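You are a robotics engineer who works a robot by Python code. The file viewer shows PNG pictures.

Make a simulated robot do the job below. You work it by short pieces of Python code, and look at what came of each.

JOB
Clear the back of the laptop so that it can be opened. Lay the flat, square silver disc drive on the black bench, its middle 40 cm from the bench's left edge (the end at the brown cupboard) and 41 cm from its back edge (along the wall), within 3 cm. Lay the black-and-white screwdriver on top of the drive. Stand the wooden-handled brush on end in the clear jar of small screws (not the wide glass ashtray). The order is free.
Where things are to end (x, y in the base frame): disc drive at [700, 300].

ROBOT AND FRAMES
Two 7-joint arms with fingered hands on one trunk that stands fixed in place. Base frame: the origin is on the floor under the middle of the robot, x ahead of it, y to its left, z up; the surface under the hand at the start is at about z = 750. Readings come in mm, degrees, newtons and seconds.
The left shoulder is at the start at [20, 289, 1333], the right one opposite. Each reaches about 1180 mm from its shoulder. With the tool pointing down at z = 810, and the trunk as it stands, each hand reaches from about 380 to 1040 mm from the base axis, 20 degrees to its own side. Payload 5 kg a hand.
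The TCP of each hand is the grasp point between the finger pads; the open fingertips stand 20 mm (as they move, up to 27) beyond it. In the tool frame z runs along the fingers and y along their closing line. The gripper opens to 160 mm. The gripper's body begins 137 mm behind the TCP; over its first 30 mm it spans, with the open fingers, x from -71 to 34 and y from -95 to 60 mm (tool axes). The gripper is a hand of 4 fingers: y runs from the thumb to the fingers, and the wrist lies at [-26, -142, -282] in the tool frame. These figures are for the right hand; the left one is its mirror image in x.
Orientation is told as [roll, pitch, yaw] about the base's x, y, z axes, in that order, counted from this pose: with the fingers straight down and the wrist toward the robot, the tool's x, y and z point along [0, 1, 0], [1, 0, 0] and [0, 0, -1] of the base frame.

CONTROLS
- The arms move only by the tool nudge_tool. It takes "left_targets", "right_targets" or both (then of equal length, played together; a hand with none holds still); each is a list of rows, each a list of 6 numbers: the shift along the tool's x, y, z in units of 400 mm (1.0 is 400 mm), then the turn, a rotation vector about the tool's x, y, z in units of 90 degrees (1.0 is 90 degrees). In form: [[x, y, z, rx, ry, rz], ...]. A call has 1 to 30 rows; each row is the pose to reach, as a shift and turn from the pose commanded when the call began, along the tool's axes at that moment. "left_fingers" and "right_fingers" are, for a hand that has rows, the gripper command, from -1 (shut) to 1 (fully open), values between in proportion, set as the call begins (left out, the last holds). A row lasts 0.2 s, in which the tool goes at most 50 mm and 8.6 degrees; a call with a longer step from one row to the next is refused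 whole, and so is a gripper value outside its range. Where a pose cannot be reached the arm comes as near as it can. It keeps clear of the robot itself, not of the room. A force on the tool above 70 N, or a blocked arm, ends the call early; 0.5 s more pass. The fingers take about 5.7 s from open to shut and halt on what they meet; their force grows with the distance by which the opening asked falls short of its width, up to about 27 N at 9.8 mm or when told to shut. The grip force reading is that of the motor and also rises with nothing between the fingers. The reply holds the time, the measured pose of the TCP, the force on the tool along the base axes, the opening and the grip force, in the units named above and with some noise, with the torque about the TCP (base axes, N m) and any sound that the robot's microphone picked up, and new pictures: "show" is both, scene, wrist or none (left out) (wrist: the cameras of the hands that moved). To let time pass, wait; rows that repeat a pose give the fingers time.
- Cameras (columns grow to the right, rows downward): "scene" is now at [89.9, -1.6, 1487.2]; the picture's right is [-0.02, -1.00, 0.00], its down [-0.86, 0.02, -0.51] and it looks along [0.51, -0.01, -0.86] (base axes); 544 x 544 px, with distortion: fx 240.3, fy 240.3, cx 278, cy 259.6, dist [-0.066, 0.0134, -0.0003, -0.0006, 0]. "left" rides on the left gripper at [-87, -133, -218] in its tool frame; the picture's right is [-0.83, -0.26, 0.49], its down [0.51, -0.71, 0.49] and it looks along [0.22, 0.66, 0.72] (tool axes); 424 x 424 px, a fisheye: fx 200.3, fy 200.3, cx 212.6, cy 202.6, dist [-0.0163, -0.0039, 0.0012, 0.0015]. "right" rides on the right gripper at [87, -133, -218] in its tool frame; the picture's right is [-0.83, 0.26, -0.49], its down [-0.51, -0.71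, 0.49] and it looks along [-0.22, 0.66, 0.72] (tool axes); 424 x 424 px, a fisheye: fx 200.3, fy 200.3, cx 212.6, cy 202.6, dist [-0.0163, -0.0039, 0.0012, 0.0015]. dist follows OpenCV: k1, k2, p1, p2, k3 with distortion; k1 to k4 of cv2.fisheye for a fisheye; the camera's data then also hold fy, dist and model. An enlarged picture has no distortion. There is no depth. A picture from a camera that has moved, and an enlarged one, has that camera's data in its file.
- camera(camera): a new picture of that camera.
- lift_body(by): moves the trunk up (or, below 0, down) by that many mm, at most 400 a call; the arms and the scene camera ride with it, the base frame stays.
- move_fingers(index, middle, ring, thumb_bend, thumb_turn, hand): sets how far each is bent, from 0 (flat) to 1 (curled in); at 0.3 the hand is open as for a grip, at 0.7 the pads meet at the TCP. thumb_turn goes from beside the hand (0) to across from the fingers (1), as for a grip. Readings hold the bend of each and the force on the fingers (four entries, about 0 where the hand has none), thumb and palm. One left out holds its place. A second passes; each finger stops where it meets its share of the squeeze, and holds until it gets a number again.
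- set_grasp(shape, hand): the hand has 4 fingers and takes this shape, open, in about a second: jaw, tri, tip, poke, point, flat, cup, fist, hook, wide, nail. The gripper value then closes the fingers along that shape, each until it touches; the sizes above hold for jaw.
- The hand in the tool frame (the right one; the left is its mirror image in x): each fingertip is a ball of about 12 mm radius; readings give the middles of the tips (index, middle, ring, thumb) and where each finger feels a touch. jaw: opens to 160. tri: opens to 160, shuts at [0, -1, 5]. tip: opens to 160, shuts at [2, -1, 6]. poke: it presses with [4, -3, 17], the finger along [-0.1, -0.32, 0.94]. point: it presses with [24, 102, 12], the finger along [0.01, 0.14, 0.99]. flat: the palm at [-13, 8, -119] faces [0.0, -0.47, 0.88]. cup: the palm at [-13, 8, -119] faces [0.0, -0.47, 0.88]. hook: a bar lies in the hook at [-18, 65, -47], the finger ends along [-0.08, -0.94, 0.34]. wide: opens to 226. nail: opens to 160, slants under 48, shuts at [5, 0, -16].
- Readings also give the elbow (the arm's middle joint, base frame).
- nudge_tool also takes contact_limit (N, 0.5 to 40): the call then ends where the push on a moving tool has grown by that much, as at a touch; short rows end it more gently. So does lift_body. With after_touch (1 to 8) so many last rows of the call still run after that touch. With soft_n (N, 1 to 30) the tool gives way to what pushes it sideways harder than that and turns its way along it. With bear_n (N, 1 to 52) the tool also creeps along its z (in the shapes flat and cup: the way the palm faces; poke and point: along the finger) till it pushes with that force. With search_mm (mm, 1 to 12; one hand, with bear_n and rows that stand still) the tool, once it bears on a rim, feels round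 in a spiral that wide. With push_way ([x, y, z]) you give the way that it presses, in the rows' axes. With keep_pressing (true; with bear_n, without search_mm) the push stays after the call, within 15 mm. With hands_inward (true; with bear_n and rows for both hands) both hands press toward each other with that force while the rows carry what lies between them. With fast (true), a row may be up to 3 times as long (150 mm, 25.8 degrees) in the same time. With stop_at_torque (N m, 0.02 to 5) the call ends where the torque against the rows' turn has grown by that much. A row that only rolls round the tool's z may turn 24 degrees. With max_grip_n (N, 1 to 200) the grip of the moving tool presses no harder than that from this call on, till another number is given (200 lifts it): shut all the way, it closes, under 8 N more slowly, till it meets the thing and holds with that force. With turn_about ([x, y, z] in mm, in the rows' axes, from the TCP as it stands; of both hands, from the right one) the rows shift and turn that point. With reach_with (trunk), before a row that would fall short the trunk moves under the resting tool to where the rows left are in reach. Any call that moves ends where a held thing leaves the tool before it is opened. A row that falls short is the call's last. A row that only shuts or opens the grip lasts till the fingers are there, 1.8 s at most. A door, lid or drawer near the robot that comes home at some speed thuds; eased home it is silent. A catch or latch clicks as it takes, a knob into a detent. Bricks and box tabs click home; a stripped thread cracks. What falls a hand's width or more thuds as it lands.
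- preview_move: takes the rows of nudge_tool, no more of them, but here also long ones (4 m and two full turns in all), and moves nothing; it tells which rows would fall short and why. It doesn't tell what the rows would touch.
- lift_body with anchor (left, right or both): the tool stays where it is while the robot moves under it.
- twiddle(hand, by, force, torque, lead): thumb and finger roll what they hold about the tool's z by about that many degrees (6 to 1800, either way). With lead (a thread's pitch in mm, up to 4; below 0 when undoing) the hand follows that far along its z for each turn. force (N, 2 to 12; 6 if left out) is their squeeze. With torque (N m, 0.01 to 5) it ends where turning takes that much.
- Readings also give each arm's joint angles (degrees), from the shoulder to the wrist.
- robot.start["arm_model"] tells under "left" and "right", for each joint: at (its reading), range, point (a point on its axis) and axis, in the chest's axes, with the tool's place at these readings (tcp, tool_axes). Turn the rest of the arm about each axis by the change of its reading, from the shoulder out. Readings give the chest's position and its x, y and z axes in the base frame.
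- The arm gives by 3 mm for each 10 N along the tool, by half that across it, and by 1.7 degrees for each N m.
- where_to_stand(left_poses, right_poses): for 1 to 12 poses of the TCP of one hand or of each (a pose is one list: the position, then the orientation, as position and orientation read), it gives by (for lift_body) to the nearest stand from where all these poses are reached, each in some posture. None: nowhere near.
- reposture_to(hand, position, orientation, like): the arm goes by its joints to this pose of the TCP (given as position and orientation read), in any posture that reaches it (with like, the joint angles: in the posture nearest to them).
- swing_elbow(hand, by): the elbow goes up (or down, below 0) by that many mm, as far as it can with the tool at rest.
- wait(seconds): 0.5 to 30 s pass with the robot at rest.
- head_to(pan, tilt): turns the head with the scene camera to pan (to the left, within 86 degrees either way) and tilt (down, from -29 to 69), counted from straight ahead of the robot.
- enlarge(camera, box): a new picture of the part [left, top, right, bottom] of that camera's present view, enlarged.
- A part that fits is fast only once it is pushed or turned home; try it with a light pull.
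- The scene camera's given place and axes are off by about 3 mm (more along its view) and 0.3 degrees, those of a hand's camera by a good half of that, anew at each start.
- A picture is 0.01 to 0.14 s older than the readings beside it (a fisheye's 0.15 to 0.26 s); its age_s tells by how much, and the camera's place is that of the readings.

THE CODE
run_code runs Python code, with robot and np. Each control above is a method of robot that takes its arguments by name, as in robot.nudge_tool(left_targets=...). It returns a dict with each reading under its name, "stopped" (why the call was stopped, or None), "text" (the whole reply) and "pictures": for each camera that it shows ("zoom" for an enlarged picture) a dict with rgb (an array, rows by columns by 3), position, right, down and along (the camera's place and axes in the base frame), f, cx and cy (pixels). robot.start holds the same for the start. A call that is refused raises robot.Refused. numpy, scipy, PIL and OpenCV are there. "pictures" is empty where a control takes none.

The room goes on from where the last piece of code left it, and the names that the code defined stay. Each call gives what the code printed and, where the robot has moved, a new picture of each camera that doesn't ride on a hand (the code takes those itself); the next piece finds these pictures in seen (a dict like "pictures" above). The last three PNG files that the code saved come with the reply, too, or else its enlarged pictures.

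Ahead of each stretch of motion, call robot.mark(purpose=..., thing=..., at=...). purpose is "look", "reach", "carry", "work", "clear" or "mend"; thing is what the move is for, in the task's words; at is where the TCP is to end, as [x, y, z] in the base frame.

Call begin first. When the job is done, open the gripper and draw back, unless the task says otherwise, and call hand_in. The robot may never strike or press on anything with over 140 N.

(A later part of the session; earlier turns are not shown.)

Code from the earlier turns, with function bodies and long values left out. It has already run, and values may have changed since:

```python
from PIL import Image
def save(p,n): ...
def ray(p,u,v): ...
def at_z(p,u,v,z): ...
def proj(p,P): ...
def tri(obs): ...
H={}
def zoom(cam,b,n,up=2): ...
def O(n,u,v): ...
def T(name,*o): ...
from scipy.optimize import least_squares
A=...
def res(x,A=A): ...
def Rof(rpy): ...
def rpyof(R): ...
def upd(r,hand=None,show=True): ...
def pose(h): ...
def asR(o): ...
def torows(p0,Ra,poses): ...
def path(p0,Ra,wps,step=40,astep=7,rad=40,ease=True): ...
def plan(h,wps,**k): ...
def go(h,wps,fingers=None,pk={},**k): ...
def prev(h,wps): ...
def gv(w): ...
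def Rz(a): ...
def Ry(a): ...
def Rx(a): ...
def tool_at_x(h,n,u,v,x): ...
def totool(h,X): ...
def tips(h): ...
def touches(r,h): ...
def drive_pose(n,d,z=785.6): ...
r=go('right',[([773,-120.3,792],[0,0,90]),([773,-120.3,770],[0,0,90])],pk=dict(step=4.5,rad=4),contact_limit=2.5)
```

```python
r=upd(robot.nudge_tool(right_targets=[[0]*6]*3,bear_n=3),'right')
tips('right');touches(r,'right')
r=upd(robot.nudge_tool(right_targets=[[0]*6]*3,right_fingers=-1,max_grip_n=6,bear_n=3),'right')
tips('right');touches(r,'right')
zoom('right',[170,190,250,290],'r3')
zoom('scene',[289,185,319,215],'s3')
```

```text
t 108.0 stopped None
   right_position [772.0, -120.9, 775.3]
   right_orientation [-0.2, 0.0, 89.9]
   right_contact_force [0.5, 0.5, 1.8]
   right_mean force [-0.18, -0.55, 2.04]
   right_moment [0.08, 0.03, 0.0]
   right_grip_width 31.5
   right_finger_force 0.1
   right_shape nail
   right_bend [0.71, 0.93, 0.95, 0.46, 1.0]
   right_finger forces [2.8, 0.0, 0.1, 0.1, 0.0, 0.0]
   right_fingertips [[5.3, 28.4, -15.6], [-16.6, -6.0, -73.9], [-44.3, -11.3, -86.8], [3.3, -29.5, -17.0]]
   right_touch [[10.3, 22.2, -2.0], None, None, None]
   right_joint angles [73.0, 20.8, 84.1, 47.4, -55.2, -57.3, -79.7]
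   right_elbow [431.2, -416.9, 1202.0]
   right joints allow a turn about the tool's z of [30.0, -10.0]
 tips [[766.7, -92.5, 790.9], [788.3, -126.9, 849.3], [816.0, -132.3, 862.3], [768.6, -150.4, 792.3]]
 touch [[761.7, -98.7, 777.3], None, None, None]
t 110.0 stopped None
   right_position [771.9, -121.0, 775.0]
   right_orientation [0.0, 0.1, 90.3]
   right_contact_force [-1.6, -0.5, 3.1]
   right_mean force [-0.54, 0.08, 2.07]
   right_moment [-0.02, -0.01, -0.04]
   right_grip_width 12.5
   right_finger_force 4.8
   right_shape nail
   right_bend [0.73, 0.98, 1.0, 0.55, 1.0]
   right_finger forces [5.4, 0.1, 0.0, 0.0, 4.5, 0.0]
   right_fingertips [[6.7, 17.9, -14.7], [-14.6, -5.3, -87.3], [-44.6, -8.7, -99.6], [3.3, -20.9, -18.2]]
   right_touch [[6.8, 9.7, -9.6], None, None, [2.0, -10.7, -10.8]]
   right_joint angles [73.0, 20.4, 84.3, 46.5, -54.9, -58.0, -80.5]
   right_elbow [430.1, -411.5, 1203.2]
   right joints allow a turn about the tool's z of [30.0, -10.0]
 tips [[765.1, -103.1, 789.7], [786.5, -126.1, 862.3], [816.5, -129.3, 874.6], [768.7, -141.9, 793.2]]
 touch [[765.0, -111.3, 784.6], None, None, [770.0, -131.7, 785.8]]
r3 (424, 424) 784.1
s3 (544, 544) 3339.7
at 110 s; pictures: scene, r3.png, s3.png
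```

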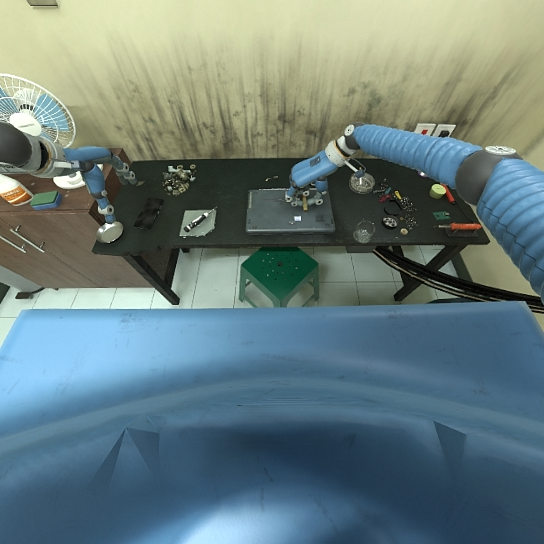

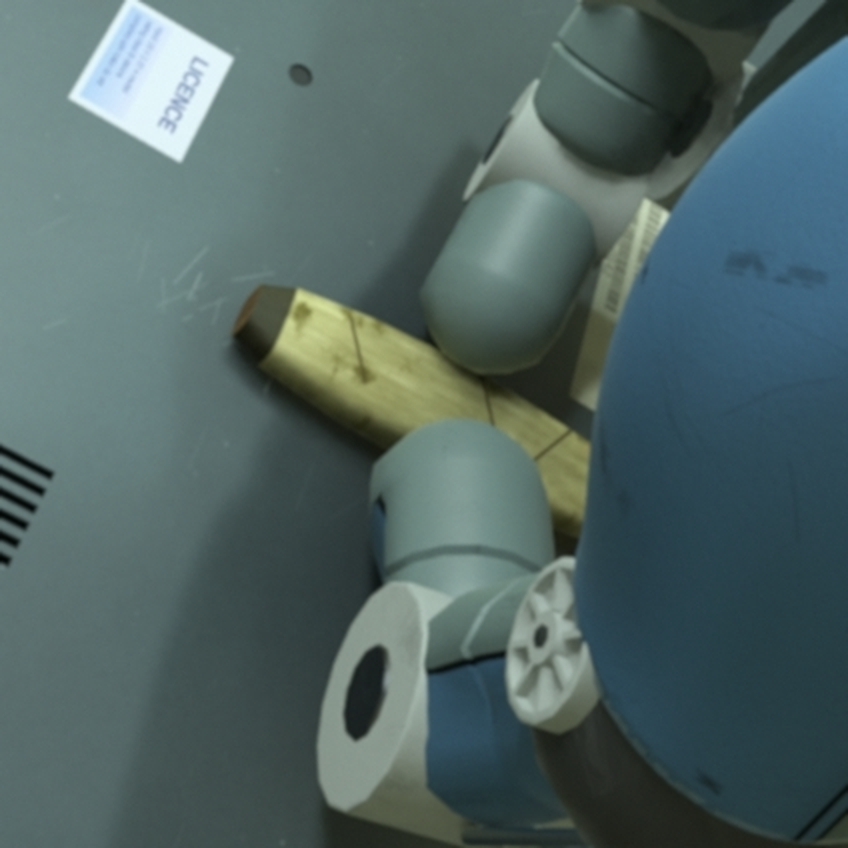

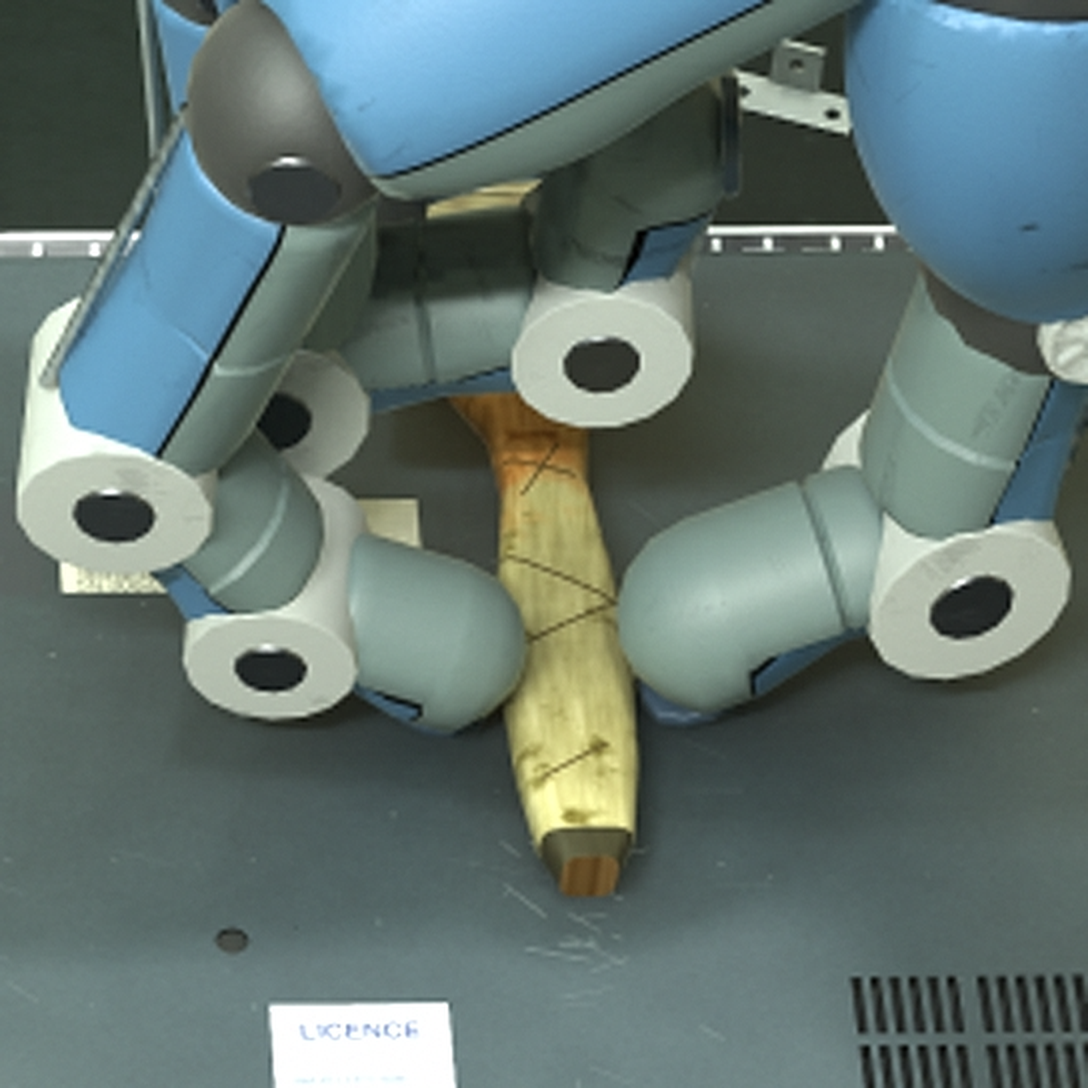

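```python
robot.mark(purpose='carry',thing='wooden-handled brush',at=[640,-310,872])
r=upd(robot.nudge_tool(right_targets=[[0,0,-d/400,0,0,0] for d in [0.7,1.5,2.4,3.4,4.5,6,8,11,15,19,22]]),'right')
tips('right');touches(r,'right')
zoom('right',[170,190,250,290],'r3')
zoom('scene',[282,175,326,219],'s3')
print(proj(H['left'],[[800,-120,790]]))
```

```text
t 112.6 stopped None
   right_position [772.8, -121.1, 793.4]
   right_orientation [0.0, 0.1, 90.3]
   right_contact_force [-0.2, 0.2, 0.9]
   right_moment [0.0, 0.01, -0.01]
   right_grip_width 9.7
   right_finger_force 6.0
   right_shape nail
   right_bend [0.73, 1.0, 1.0, 0.55, 1.0]
   right_finger forces [5.2, 0.0, 0.0, 0.0, 5.3, 0.0]
   right_fingertips [[6.1, 16.1, -15.0], [-14.6, -3.8, -90.6], [-45.8, -7.3, -102.3], [2.3, -21.9, -16.2]]
   right_touch [[-0.8, 7.5, -4.7], None, None, [-1.5, -10.4, -3.8]]
   right_joint angles [74.8, 21.8, 83.4, 49.6, -54.9, -57.9, -78.4]
   right_elbow [431.5, -422.3, 1214.4]
   right joints allow a turn about the tool's z of [30.0, -10.0]
 tips [[766.6, -105.0, 808.4], [787.4, -124.7, 884.0], [818.6, -128.0, 895.7], [770.6, -143.0, 809.6]]
 touch [[773.6, -113.6, 798.1], None, None, [774.4, -131.5, 797.2]]
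r3 (424, 424) 784.1
s3 (544, 544) 2920.6
[[399.1 107.7]]
at 113 s; pictures: scene, r3.png, s3.png
```

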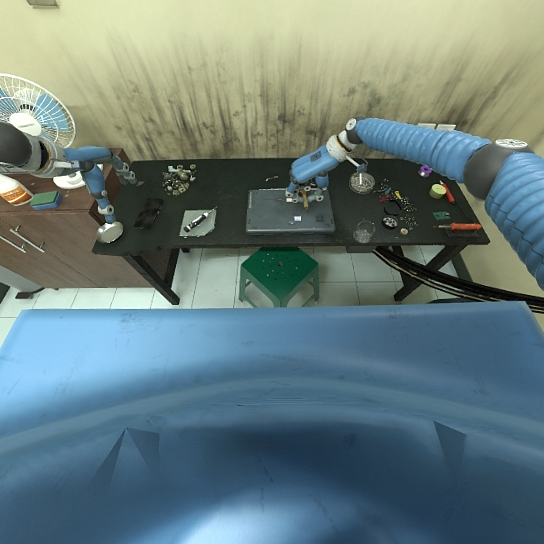

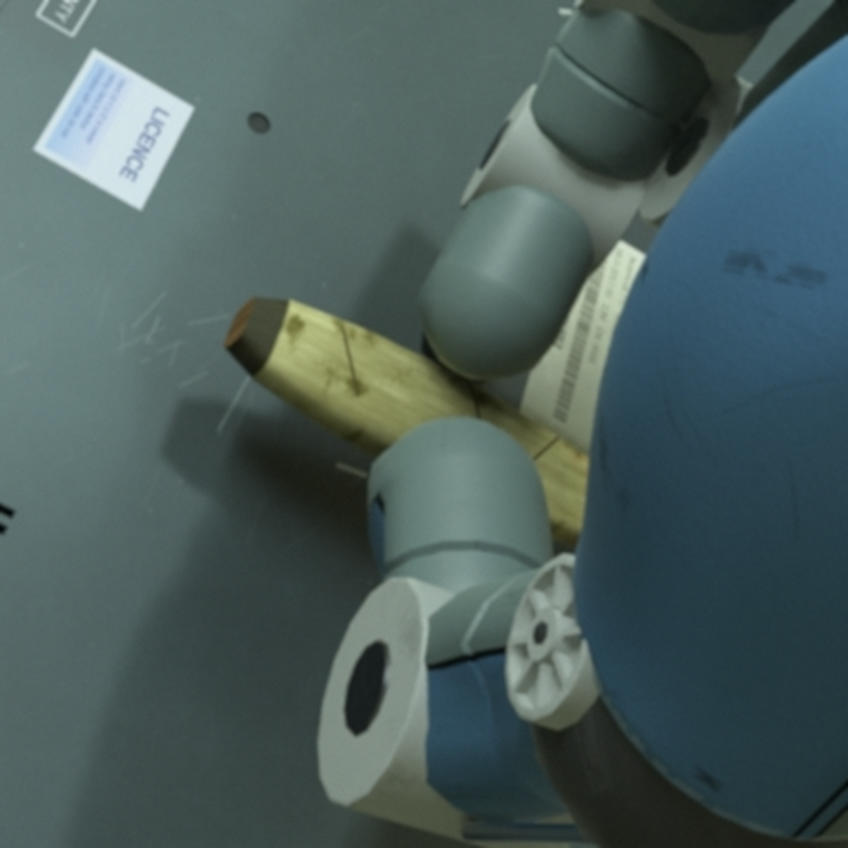

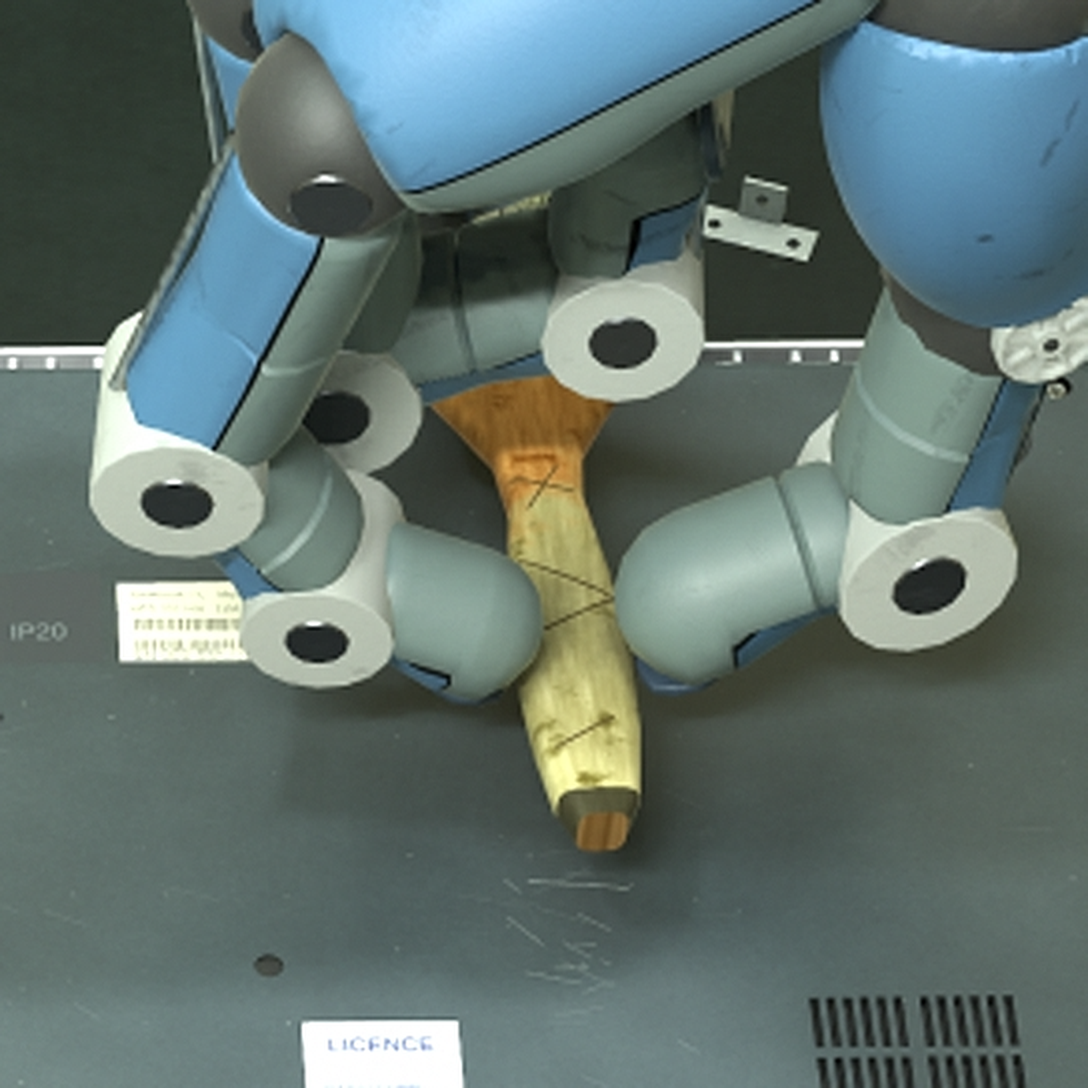

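```python
e=T('end',('r3',238,323),('s3',603,830))
k=T('knot',('r3',355,388),('s3',606,720))
for nm,uv,L in [('x',(613,599),49.7),('neckX',(547,484),79.)]:
    o,d=ray(*O('s3',*uv))
    b=(o-e)@d;t=-b+np.array([-1,1])*np.sqrt(b*b-((o-e)@(o-e)-L*L));print(nm,[o+d*tt for tt in t])
print('neckX orig',at_z(*O('sL',682,356),785))
zoom('left',[386,96,410,120],'l3')
r=robot.camera(camera='right');Image.fromarray(r['pictures']['right']['rgb']).resize((848,848),Image.LANCZOS).save('w.png')
```

```text
end [ 730.6 -122.6  797.4] [1.1, 1.1]
knot [ 751.6 -124.4  800.3] [1.3, 1.3]
x [array([ 729.7, -119.5,  847. ]), array([ 779.9, -129. ,  796.8])]
neckX [array([ 725.3, -106.5,  874.6]), array([ 809.5, -120.9,  793.5])]
neckX orig [ 802.2 -119.9  785. ]
l3 (424, 424) 280.8
at 113 s; pictures: l3.png, w.png
```

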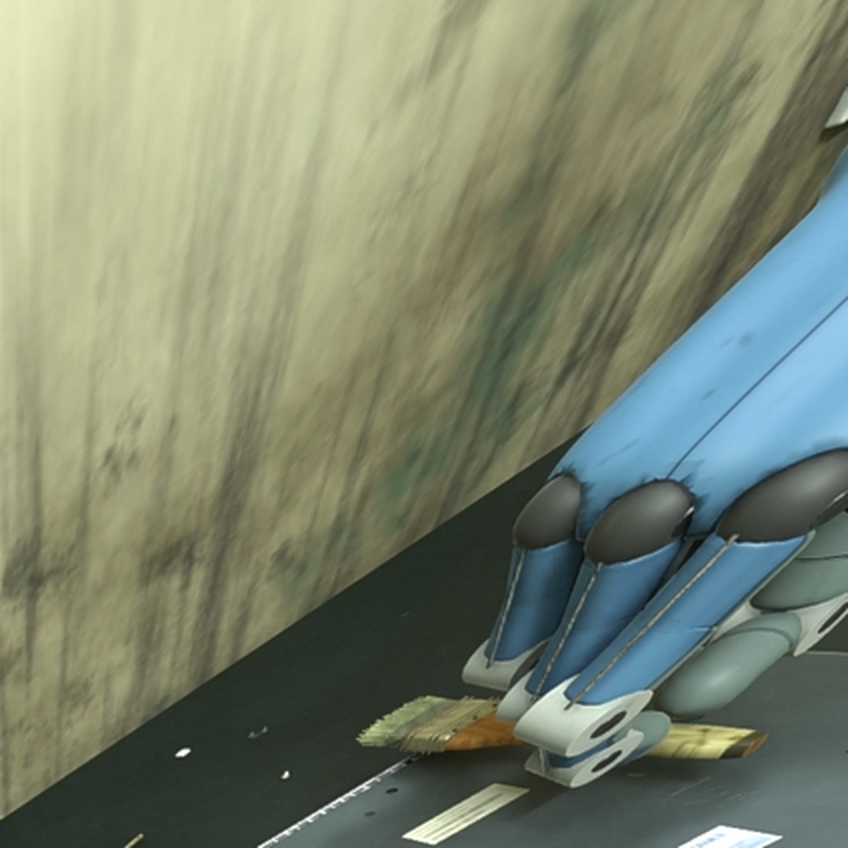

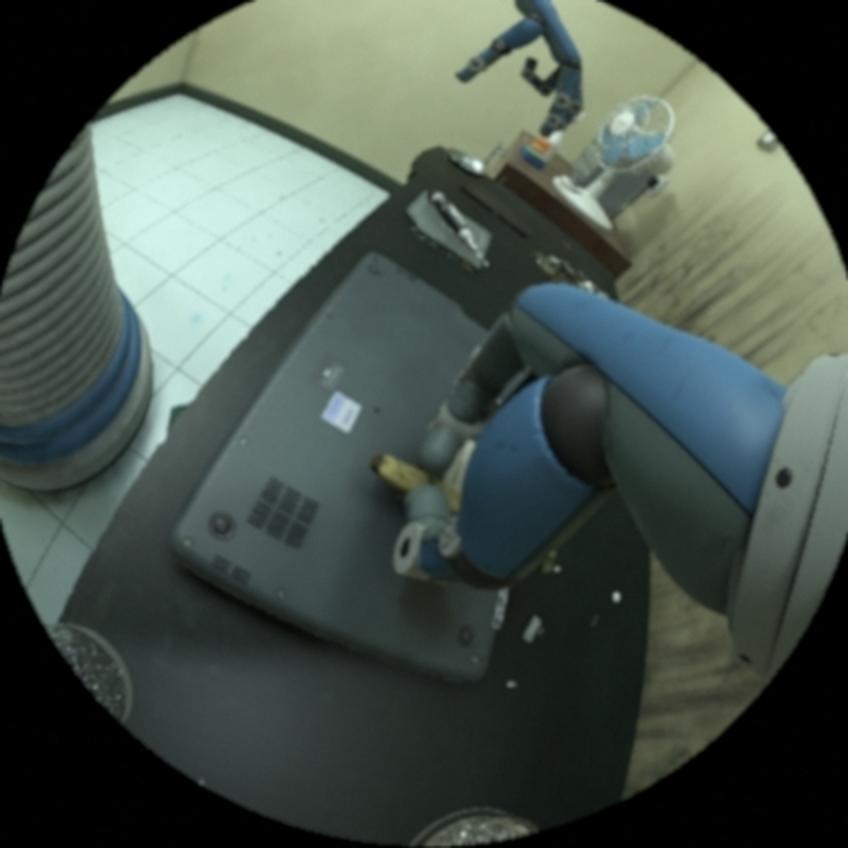

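```python
e=T('end',('r3',238,323),('s3',603,830),('l3',762,743))
def on_sphere(n,uv,c,L):
    o,d=ray(*O(n,*uv));b=(o-c)@d;t=-b+np.array([-1,1])*np.sqrt(b*b-((o-c)@(o-c)-L*L));return [o+d*tt for tt in t]
print(on_sphere('s3',(547,484),e,74.2))
for uv,y in [((358,740),-95),((426,697),-135)]:
    o,d=ray(*O('l3',*uv));print(o+d*(y-o[1])/d[1])
for yaw in [0,-15,-30]:
    print(yaw)
    prev('right',[([765,-130,850],[15,0,78]),([690,-250,960],[70,0,20]),([628,-325,955],[80,0,yaw]),([628,-310,865],[76,0,yaw])])
zoom('scene',[335,195,535,395],'s4')
```

```text
end [ 727.2 -123.9  800.7] [3.5, 1.4, 3.3]
[array([ 727. , -106.8,  872.9]), array([ 801.3, -119.5,  801.4])]
[881.3 -95.  796.6]
[ 879.8 -135.   799.1]
0
every row is in reach
right fingertips at the last pose, as now bent (base frame): [[643.0, -321.0, 876.0], [623.0, -400.0, 874.0], [620.0, -419.0, 847.0], [606.0, -324.0, 873.0]]
-15
every row is in reach
right fingertips at the last pose, as now bent (base frame): [[639.0, -325.0, 876.0], [599.0, -396.0, 874.0], [592.0, -413.0, 847.0], [603.0, -318.0, 873.0]]
-30
every row is in reach
right fingertips at the last pose, as now bent (base frame): [[635.0, -328.0, 876.0], [578.0, -386.0, 874.0], [566.0, -401.0, 847.0], [601.0, -311.0, 873.0]]
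s4 (544, 544) 591.7
at 113 s; pictures: scene, s4.png
```

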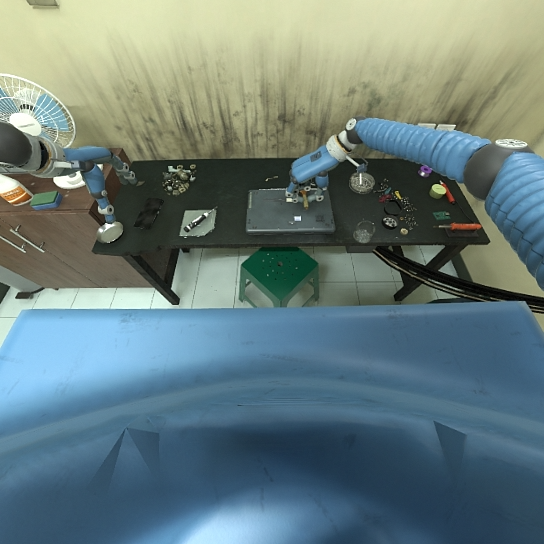

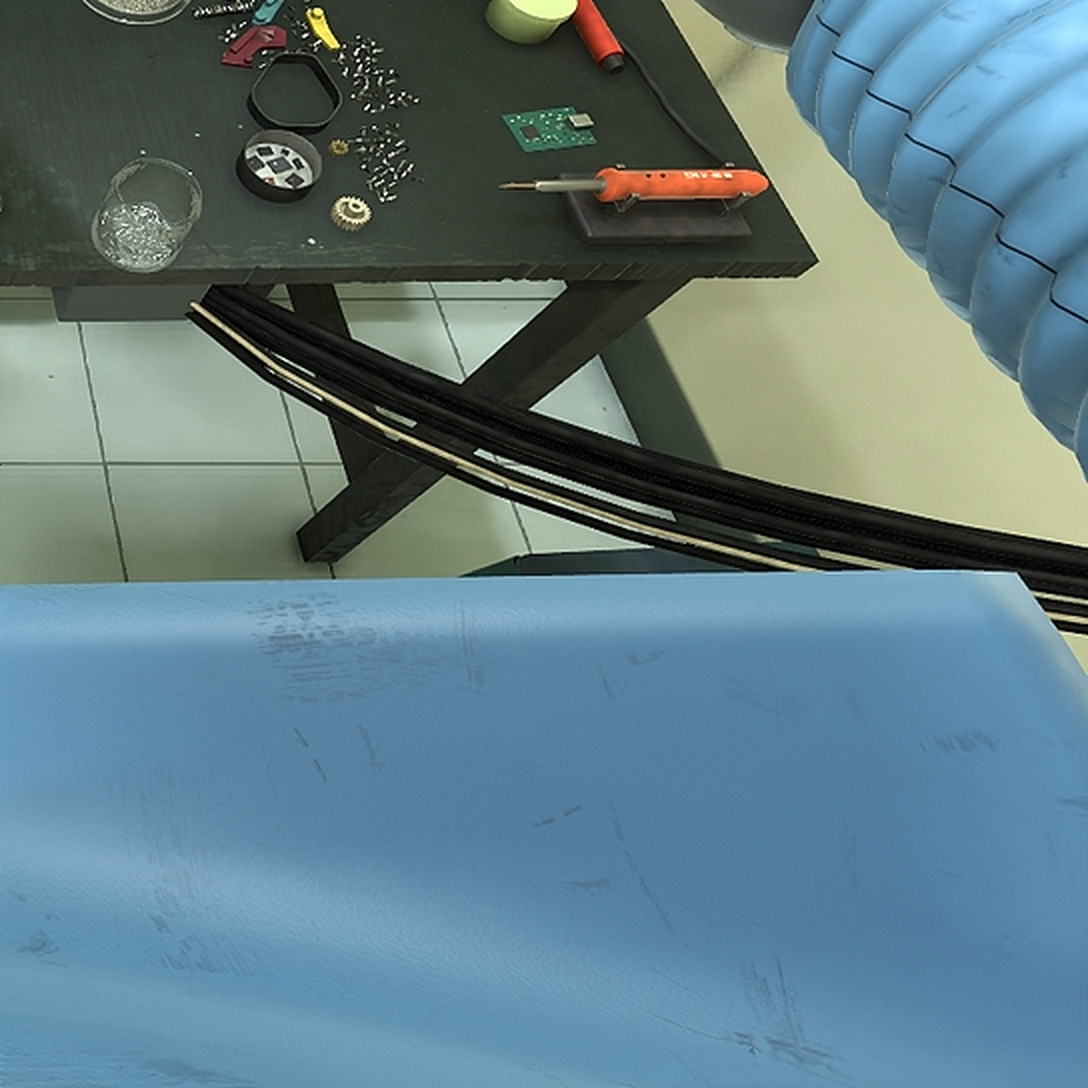

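```python
cab=np.array([(195,305),(270,360),(370,420),(470,470),(600,520),(700,550),(800,572),(1088,600)],float)
tt=np.linspace(0,len(cab)-1,150);cs=np.stack([np.interp(tt,range(len(cab)),cab[:,k]) for k in range(2)],1)
zs=[]
for uv in [(597,395),(640,470),(700,555),(770,645),(845,738)]:
    best=min((tri([O('rL',*uv),O('s4',*c)]) for c in cs),key=lambda a:a[1][0]);print('cable',best);zs.append(best[0][2])
print('wall',at_z(*O('s4',610,345),0),at_z(*O('s4',665,490),0))
if max(zs)<790:
    r=go('right',[([768,-128,845],[12,0,80]),([690,-235,950],[68,2,18]),([631,-314,952],[80,3.3,0])],pk=dict(step=22,astep=5.5,rad=35))
    tips('right');touches(r,'right')
    zoom('scene',[330,165,420,255],'s3')
    r=robot.camera(camera='right');Image.fromarray(r['pictures']['right']['rgb']).resize((848,848),Image.LANCZOS).save('w.png');H['r2']=r['pictures']['right']
    print(proj(H['r2'],[[629,-334,808],[629,-334,840]]),proj(H['left'],[[629,-334,808],[629,-334,900]]))
```

```text
cable (array([ 597.6, -414. ,  677.5]), [0.3, 0.3])
cable (array([ 532.8, -536. ,  630.6]), [0.5, 0.5])
cable (array([ 462.3, -683.3,  607.7]), [0.0, 0.0])
cable (array([ 399.4, -815.4,  626.4]), [0.3, 0.3])
cable (array([ 357.1, -894. ,  688.1]), [0.2, 0.2])
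wall [  968.5 -1333.4     0. ] [  736.1 -1313.9    -0. ]
25 rows
t 118.9 stopped None
   right_position [629.1, -311.0, 954.0]
   right_orientation [79.9, 3.4, 0.0]
   right_contact_force [-0.1, -0.1, -0.8]
   right_moment [0.06, 0.0, 0.0]
   right_grip_width 9.7
   right_finger_force 6.1
   right_shape nail
   right_bend [0.73, 1.0, 1.0, 0.55, 1.0]
   right_finger forces [5.5, 0.0, 0.0, 0.1, 5.5, 0.1]
   right_fingertips [[6.6, 16.5, -14.9], [-15.0, -2.9, -91.8], [-45.8, -7.3, -102.3], [2.3, -21.9, -16.2]]
   right_touch [[-0.7, 8.6, -4.7], None, None, [-1.8, -10.6, -3.4]]
   right_joint angles [39.3, 70.7, 108.4, 91.5, 10.2, -34.2, -42.2]
   right_elbow [142.5, -701.2, 1199.9]
   right joints allow a turn about the tool's z of [160.0, -90.0]
 tips [[646.1, -324.5, 962.1], [626.3, -404.0, 955.5], [620.2, -419.7, 927.3], [607.5, -326.5, 960.4]]
 touch [[637.7, -315.7, 953.6], None, None, [618.4, -314.7, 953.5]]
s3 (544, 544) 1382.1
[[286.4 278.5]
 [276.1 272.5]] [[464.  111.6]
 [471.7  87. ]]
at 119 s; pictures: scene, s3.png, w.png
```

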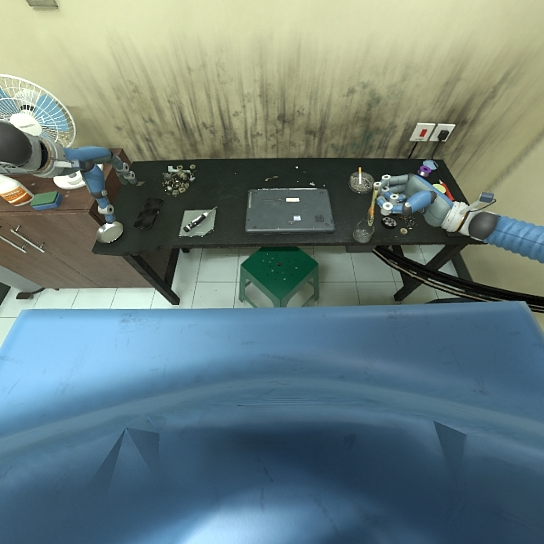

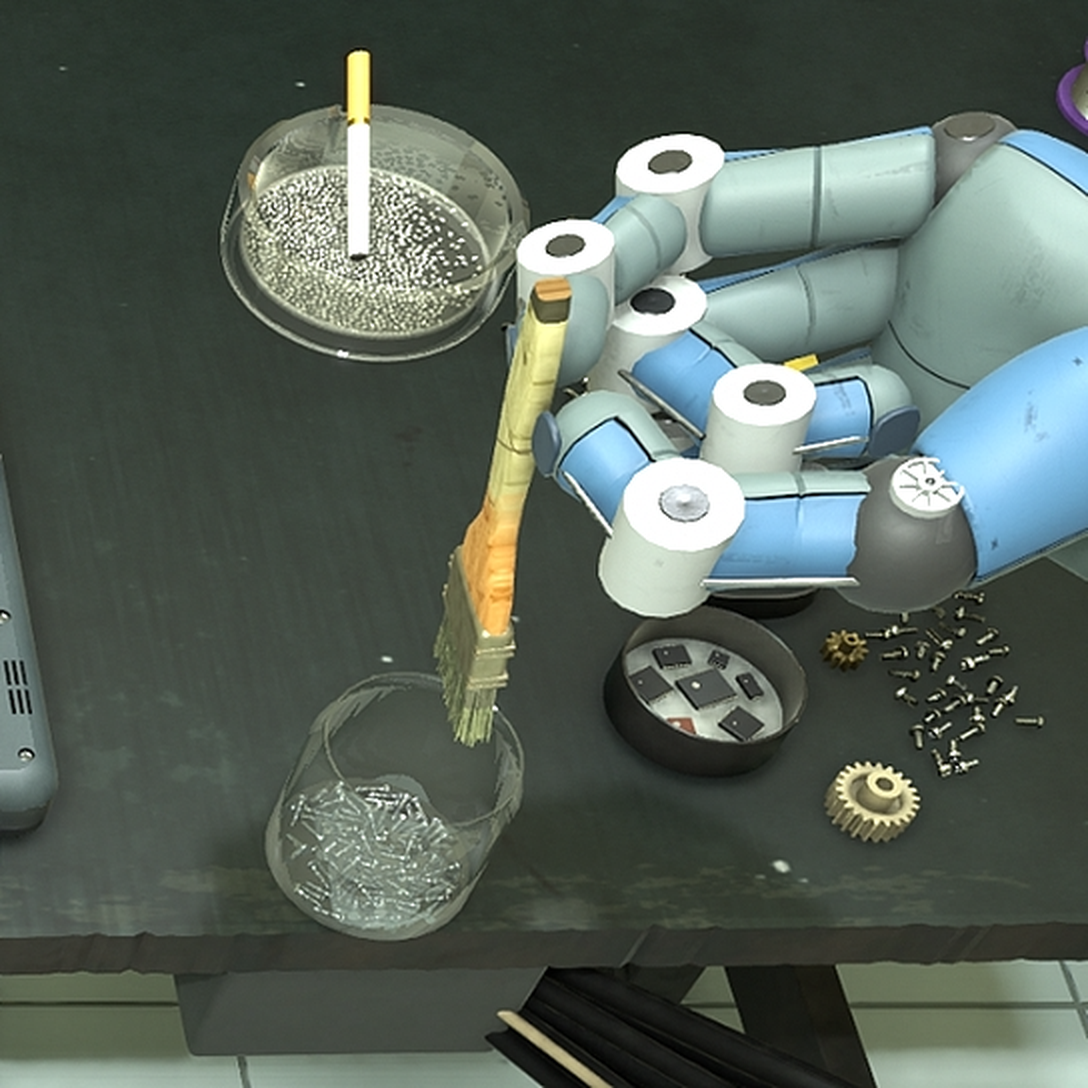

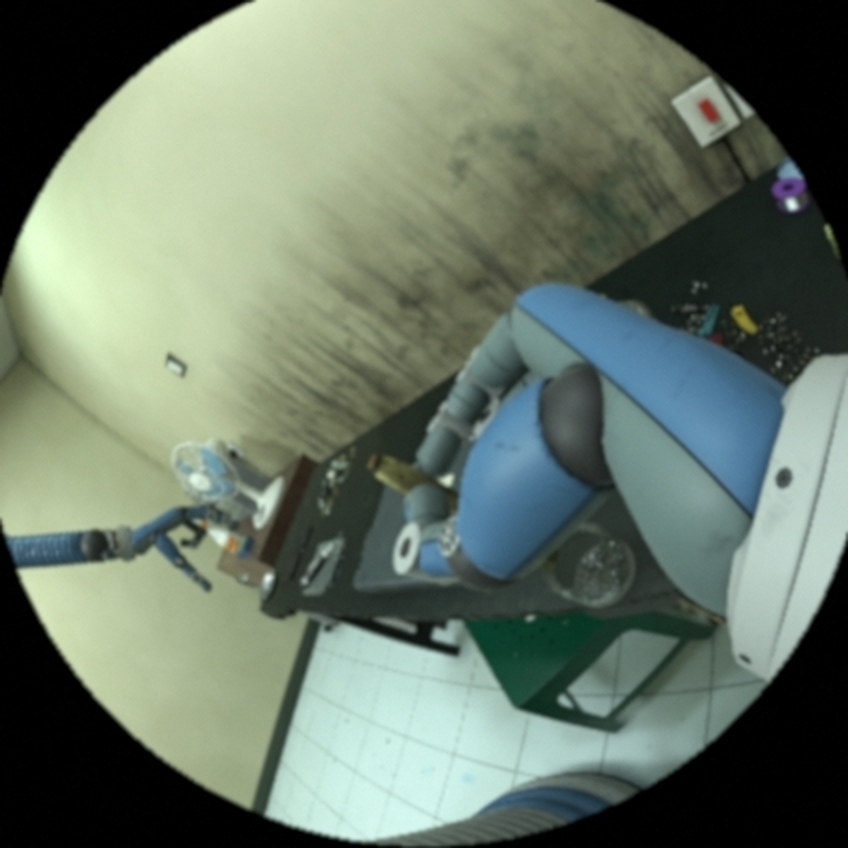

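```python
zoom('right',[262,252,324,314],'rJ2')
zoom('scene',[346,207,384,245],'sJ2')
zoom('right',[170,190,250,290],'r3')
```

```text
rJ2 (424, 424) 913.8
sJ2 (544, 544) 3324.1
r3 (424, 424) 784.1
at 119 s; pictures: rJ2.png, sJ2.png, r3.png
```

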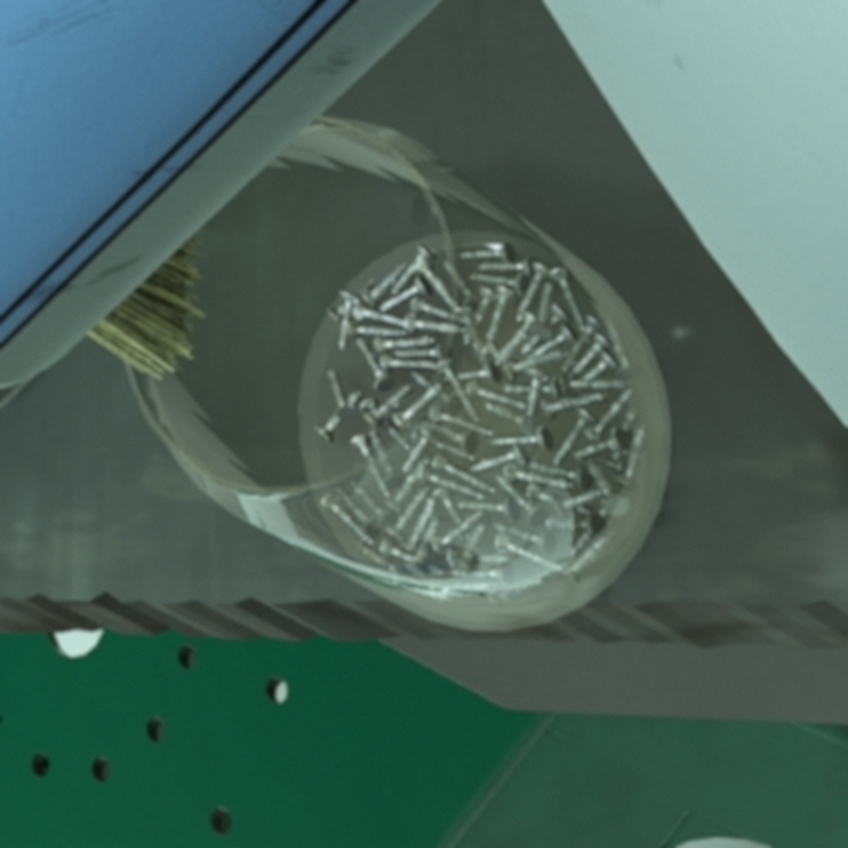

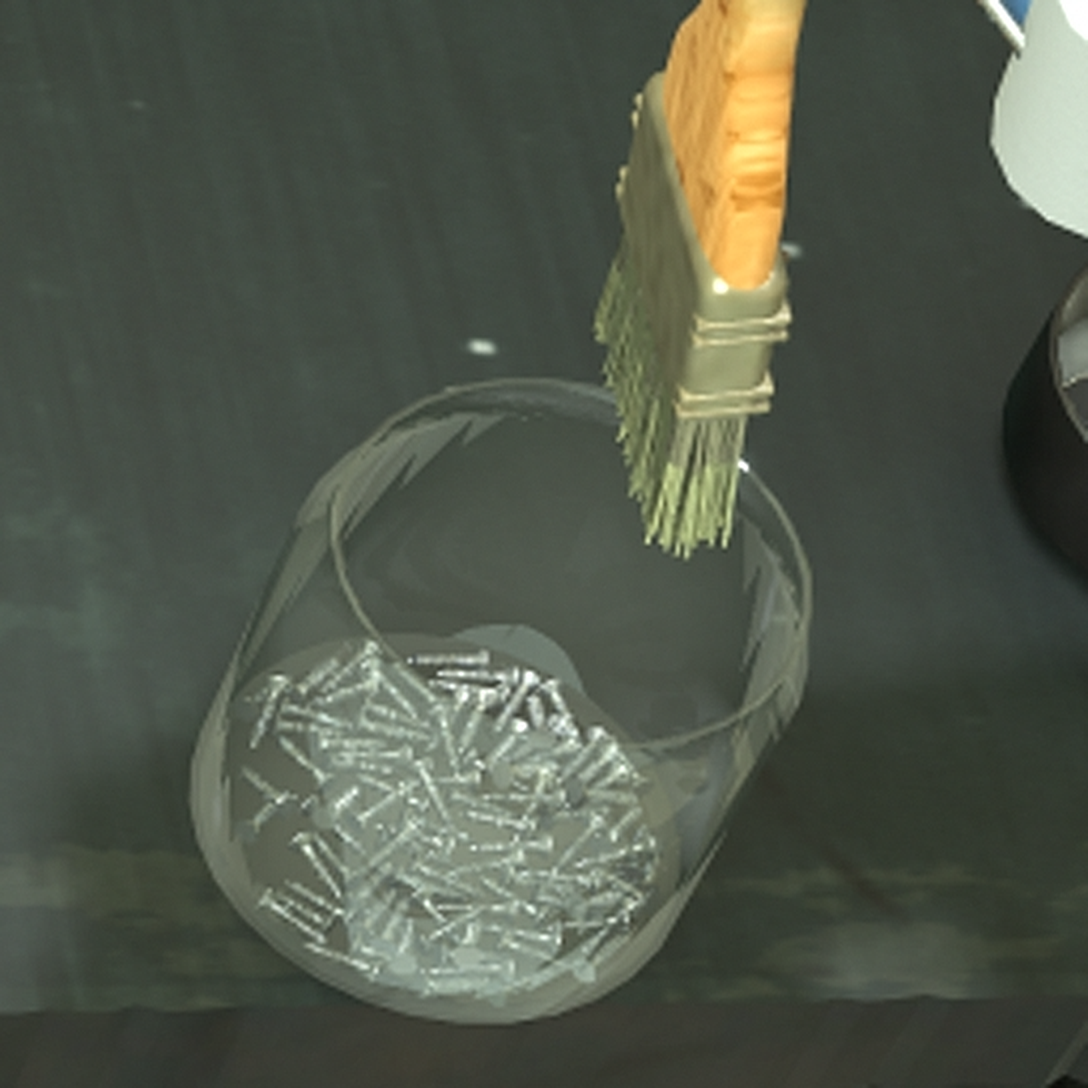

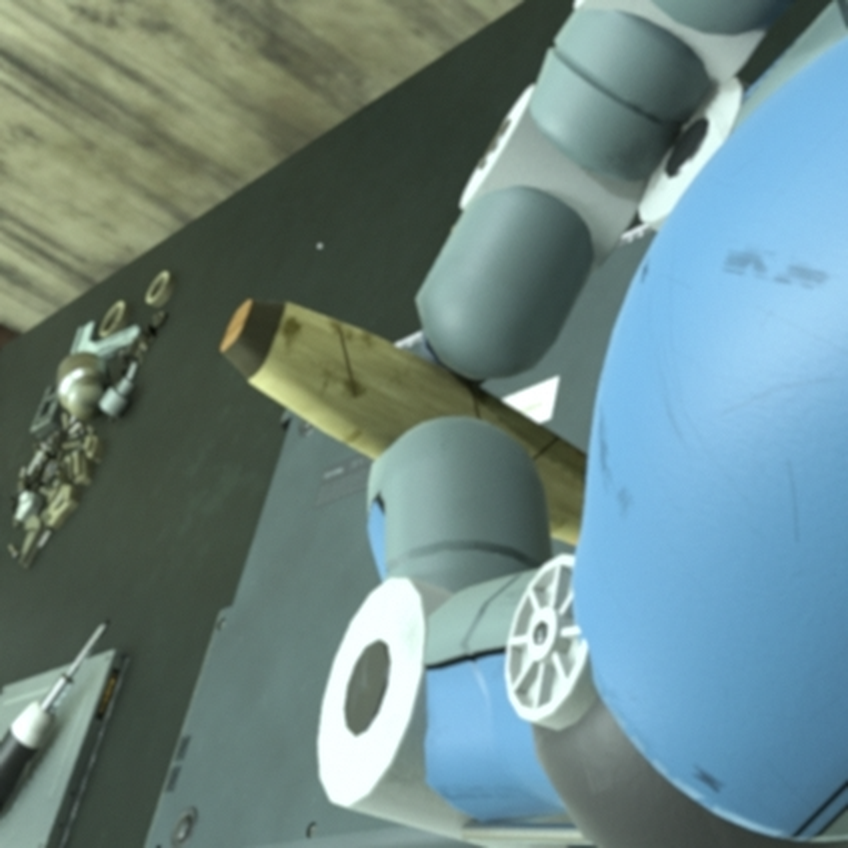

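```python
A2=[('sJ2',p) for p in [(332,520),(345,585),(378,635),(645,746),(720,722),(780,675),(808,600),(795,535),(743,465),(610,390),(530,379),(450,388),(385,425)]]+[('rJ2',p) for p in [(132,375),(150,425),(195,470),(260,493),(340,478),(457,270),(445,215),(415,168),(370,133),(325,120)]]
s=least_squares(lambda x:res(x,A2),[630,-334,810,30]);print('rim',s.x,s.fun)
s=least_squares(lambda x:res(x,A2+A),[630,-334,810,30]);print('rim all',s.x,s.fun)
tn=T('tip near',('sJ2',688,547),('rJ2',165,372))
e=T('end',('r3',237,324),('s3',552,290))
print('len',np.linalg.norm(tn-e))
print('tip far',on_sphere('sJ2',(632,332),tn,40))
T('screw',('sJ2',258,828),('rJ2',326,432))
T('screw2',('sJ2',243,770),('rJ2',332,372))
T('screw3',('sJ2',372,650),('rJ2',425,252))
T('spot',('sJ2',790,250),('rJ',715,6))
```

```text
rim [ 629.9 -333.4  806.2   30.6] [-0.1 -0.3 -0.6  0.3 -0.2 -0.3 -0.2 -0.2 -0.5 -0.4 -0.4 -0.2 -0.6  0.4
  1.1  0.6 -0.1 -0.8 -0.   0.5  0.7  0.8  0.6]
rim all [ 629.3 -333.9  806.5   30.7] [ 0.4  0.1 -0.4 -0.2 -0.9 -1.1 -0.9 -0.9 -1.  -0.4 -0.3  0.2 -0.1  0.3
  0.8  0.2 -0.6 -1.5 -0.4  0.3  0.6  0.8  0.7  0.4  0.1 -0.5 -0.4 -0.6
 -0.7 -0.9 -0.9 -1.  -0.6 -0.4 -0.  -0.1  1.9  1.   0.1  0.1  0.3 -1.3
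 -0.8 -0.3  0.8  1.5  2.1  2.6  1.8]
tip near [ 606.6 -333.4  837.3] [0.2, 0.2]
end [ 628.8 -306.4  994.5] [2.0, 2.0]
len 160.95352070866377
tip far [array([ 610.7, -315.7,  873. ]), array([ 646.1, -336.8,  831.6])]
screw [ 627.9 -307.3  752. ] [0.6, 0.6]
screw2 [ 639.4 -308.   749.9] [0.7, 0.7]
screw3 [ 659.2 -329.4  751.1] [0.8, 0.8]
spot [ 693.6 -363.   800.2] [15.9, 15.9]
at 119 s; pictures: none, as the robot has not moved
```

```python
robot.mark(purpose='carry',thing='wooden-handled brush',at=[632,-303,871])
r=go('right',[([632,-306,925],[80,3.0,2]),([632,-304,888],[80,3.0,3])],pk=dict(step=10,rad=10))
zoom('scene',[346,207,384,245],'sJ2')
r=robot.camera(camera='right');u,v=proj(r['pictures']['right'],[[630,-334,780]])[0];print(u,v)
zoom('right',[int(u-38),int(v-38),int(u+38),int(v+38)],'rJ2')
```

```text
9 rows
t 121.3 stopped None
   right_position [632.5, -304.8, 886.6]
   right_orientation [80.0, 3.0, 2.8]
   right_contact_force [-0.2, -1.3, -0.8]
   right_moment [0.03, 0.02, -0.01]
   right_grip_width 9.7
   right_finger_force 6.0
   right_shape nail
   right_bend [0.73, 1.0, 1.0, 0.55, 1.0]
   right_finger forces [5.5, 0.0, 0.0, 0.1, 5.6, 0.0]
   right_fingertips [[6.6, 16.5, -14.9], [-15.0, -2.9, -91.8], [-45.8, -7.3, -102.3], [2.3, -21.9, -16.2]]
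   right_touch [[-0.6, 7.7, -4.7], None, None, [-3.2, -11.6, -4.2]]
   right_joint angles [36.7, 63.2, 108.6, 80.5, 6.9, -40.9, -44.0]
   right_elbow [166.4, -672.6, 1151.9]
   right joints allow a turn about the tool's z of [150.0, -60.0]
sJ2 (544, 544) 3324.1
276.7659875645256 273.1897088122903
rJ2 (424, 424) 824.4
at 121 s; pictures: scene, sJ2.png, rJ2.png
```

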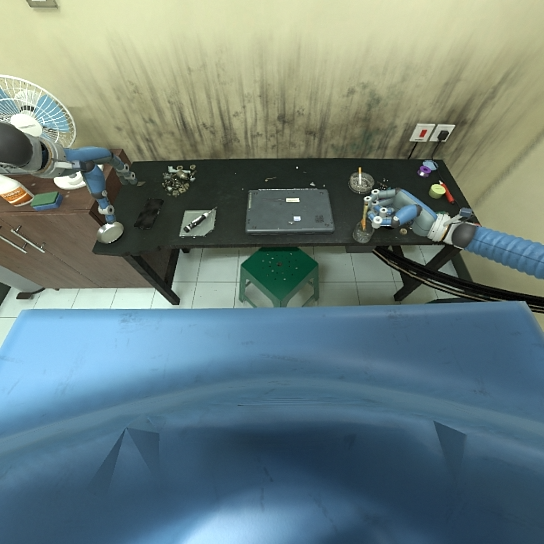

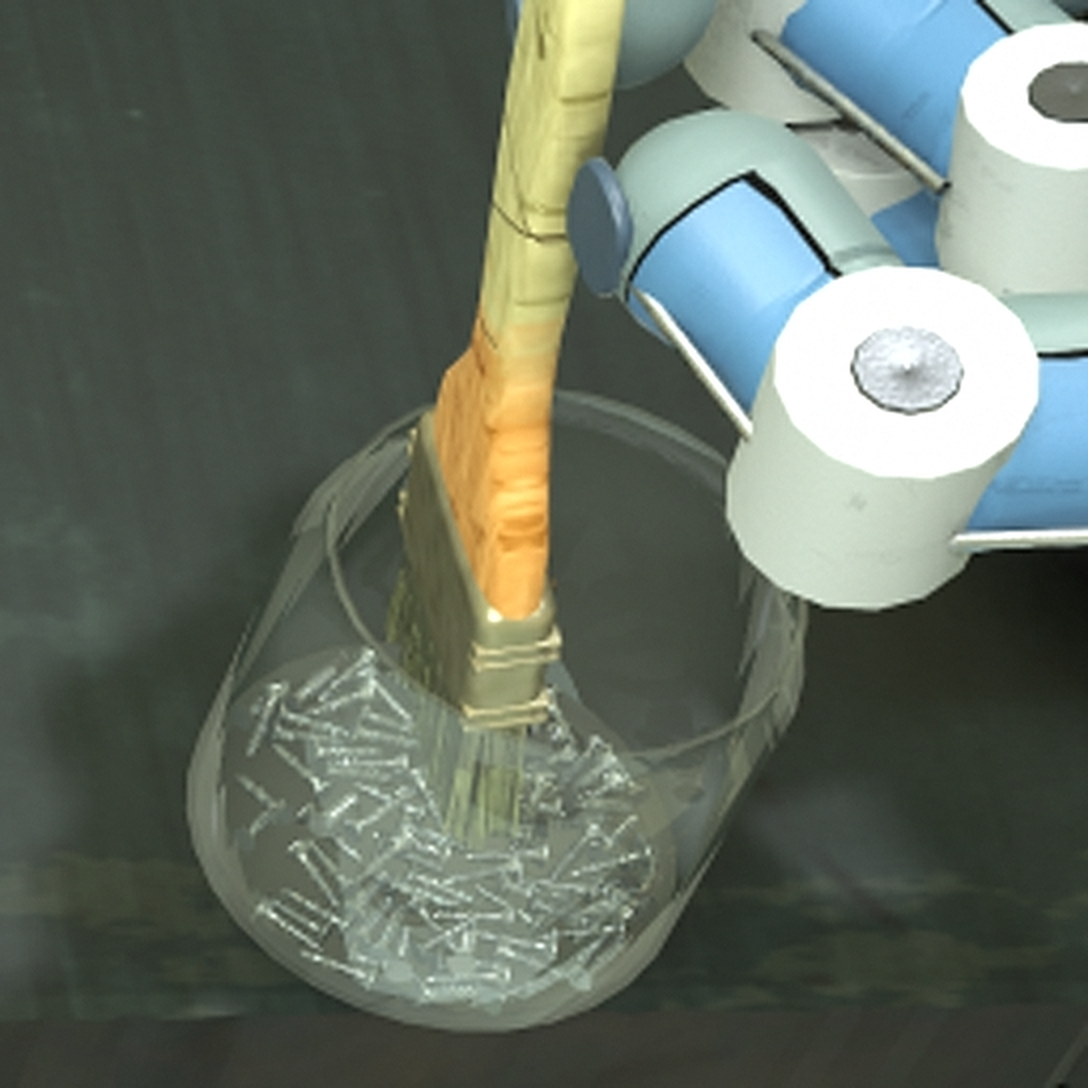

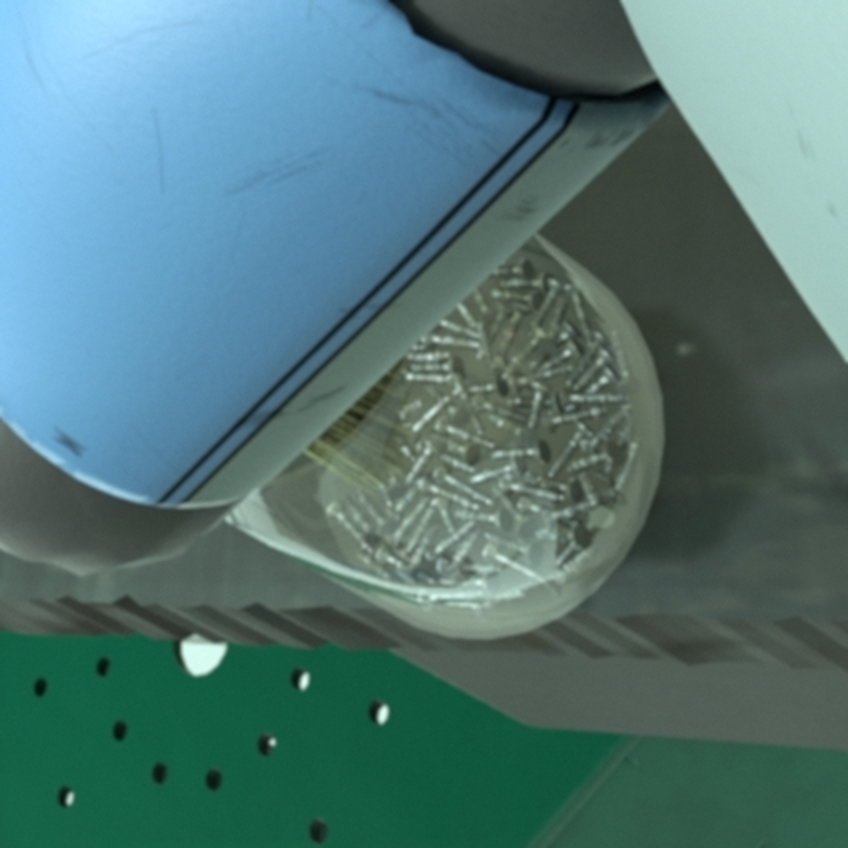

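```python
tn=T('tip near',('sJ2',482,843),('rJ2',380,490))
r=go('right',[([632.3,-303,868],[80,3.0,3])],pk=dict(step=1.6),contact_limit=1.6)
tips('right');touches(r,'right')
zoom('scene',[346,207,384,245],'sJ2')
r=robot.camera(camera='right');u,v=proj(r['pictures']['right'],[[630,-334,780]])[0];print(u,v)
zoom('right',[int(u-38),int(v-38),int(u+38),int(v+38)],'rJ2')
zoom('right',[170,190,250,290],'r3')
```

```text
tip near [ 612.4 -329.9  770.1] [0.3, 0.3]
14 rows
t 124.5 stopped None
   right_position [633.6, -302.4, 867.7]
   right_orientation [80.0, 2.9, 2.7]
   right_contact_force [-0.5, 1.1, 0.9]
   right_moment [0.06, -0.04, -0.02]
   right_grip_width 9.7
   right_finger_force 6.0
   right_shape nail
   right_bend [0.73, 1.0, 1.0, 0.55, 1.0]
   right_finger forces [5.2, 0.0, 0.0, 0.0, 5.1, 0.0]
   right_fingertips [[6.5, 16.1, -14.9], [-15.0, -2.9, -91.8], [-45.8, -7.3, -102.3], [2.3, -21.9, -16.2]]
   right_touch [[-0.7, 7.6, -5.0], None, None, [-1.2, -10.7, -3.5]]
   right_joint angles [36.0, 61.4, 108.3, 78.0, 7.3, -41.9, -45.4]
   right_elbow [172.6, -667.3, 1142.8]
   right joints allow a turn about the tool's z of [150.0, -60.0]
 tips [[650.8, -315.2, 875.9], [635.1, -395.4, 869.0], [630.1, -411.4, 840.8], [612.7, -319.0, 873.9]]
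 touch [[641.4, -307.1, 867.5], None, None, [623.1, -306.6, 867.7]]
sJ2 (544, 544) 3324.1
271.4564275506897 269.0317701067357
rJ2 (424, 424) 855.3
r3 (424, 424) 784.1
at 126 s; pictures: scene, sJ2.png, rJ2.png, r3.png
```

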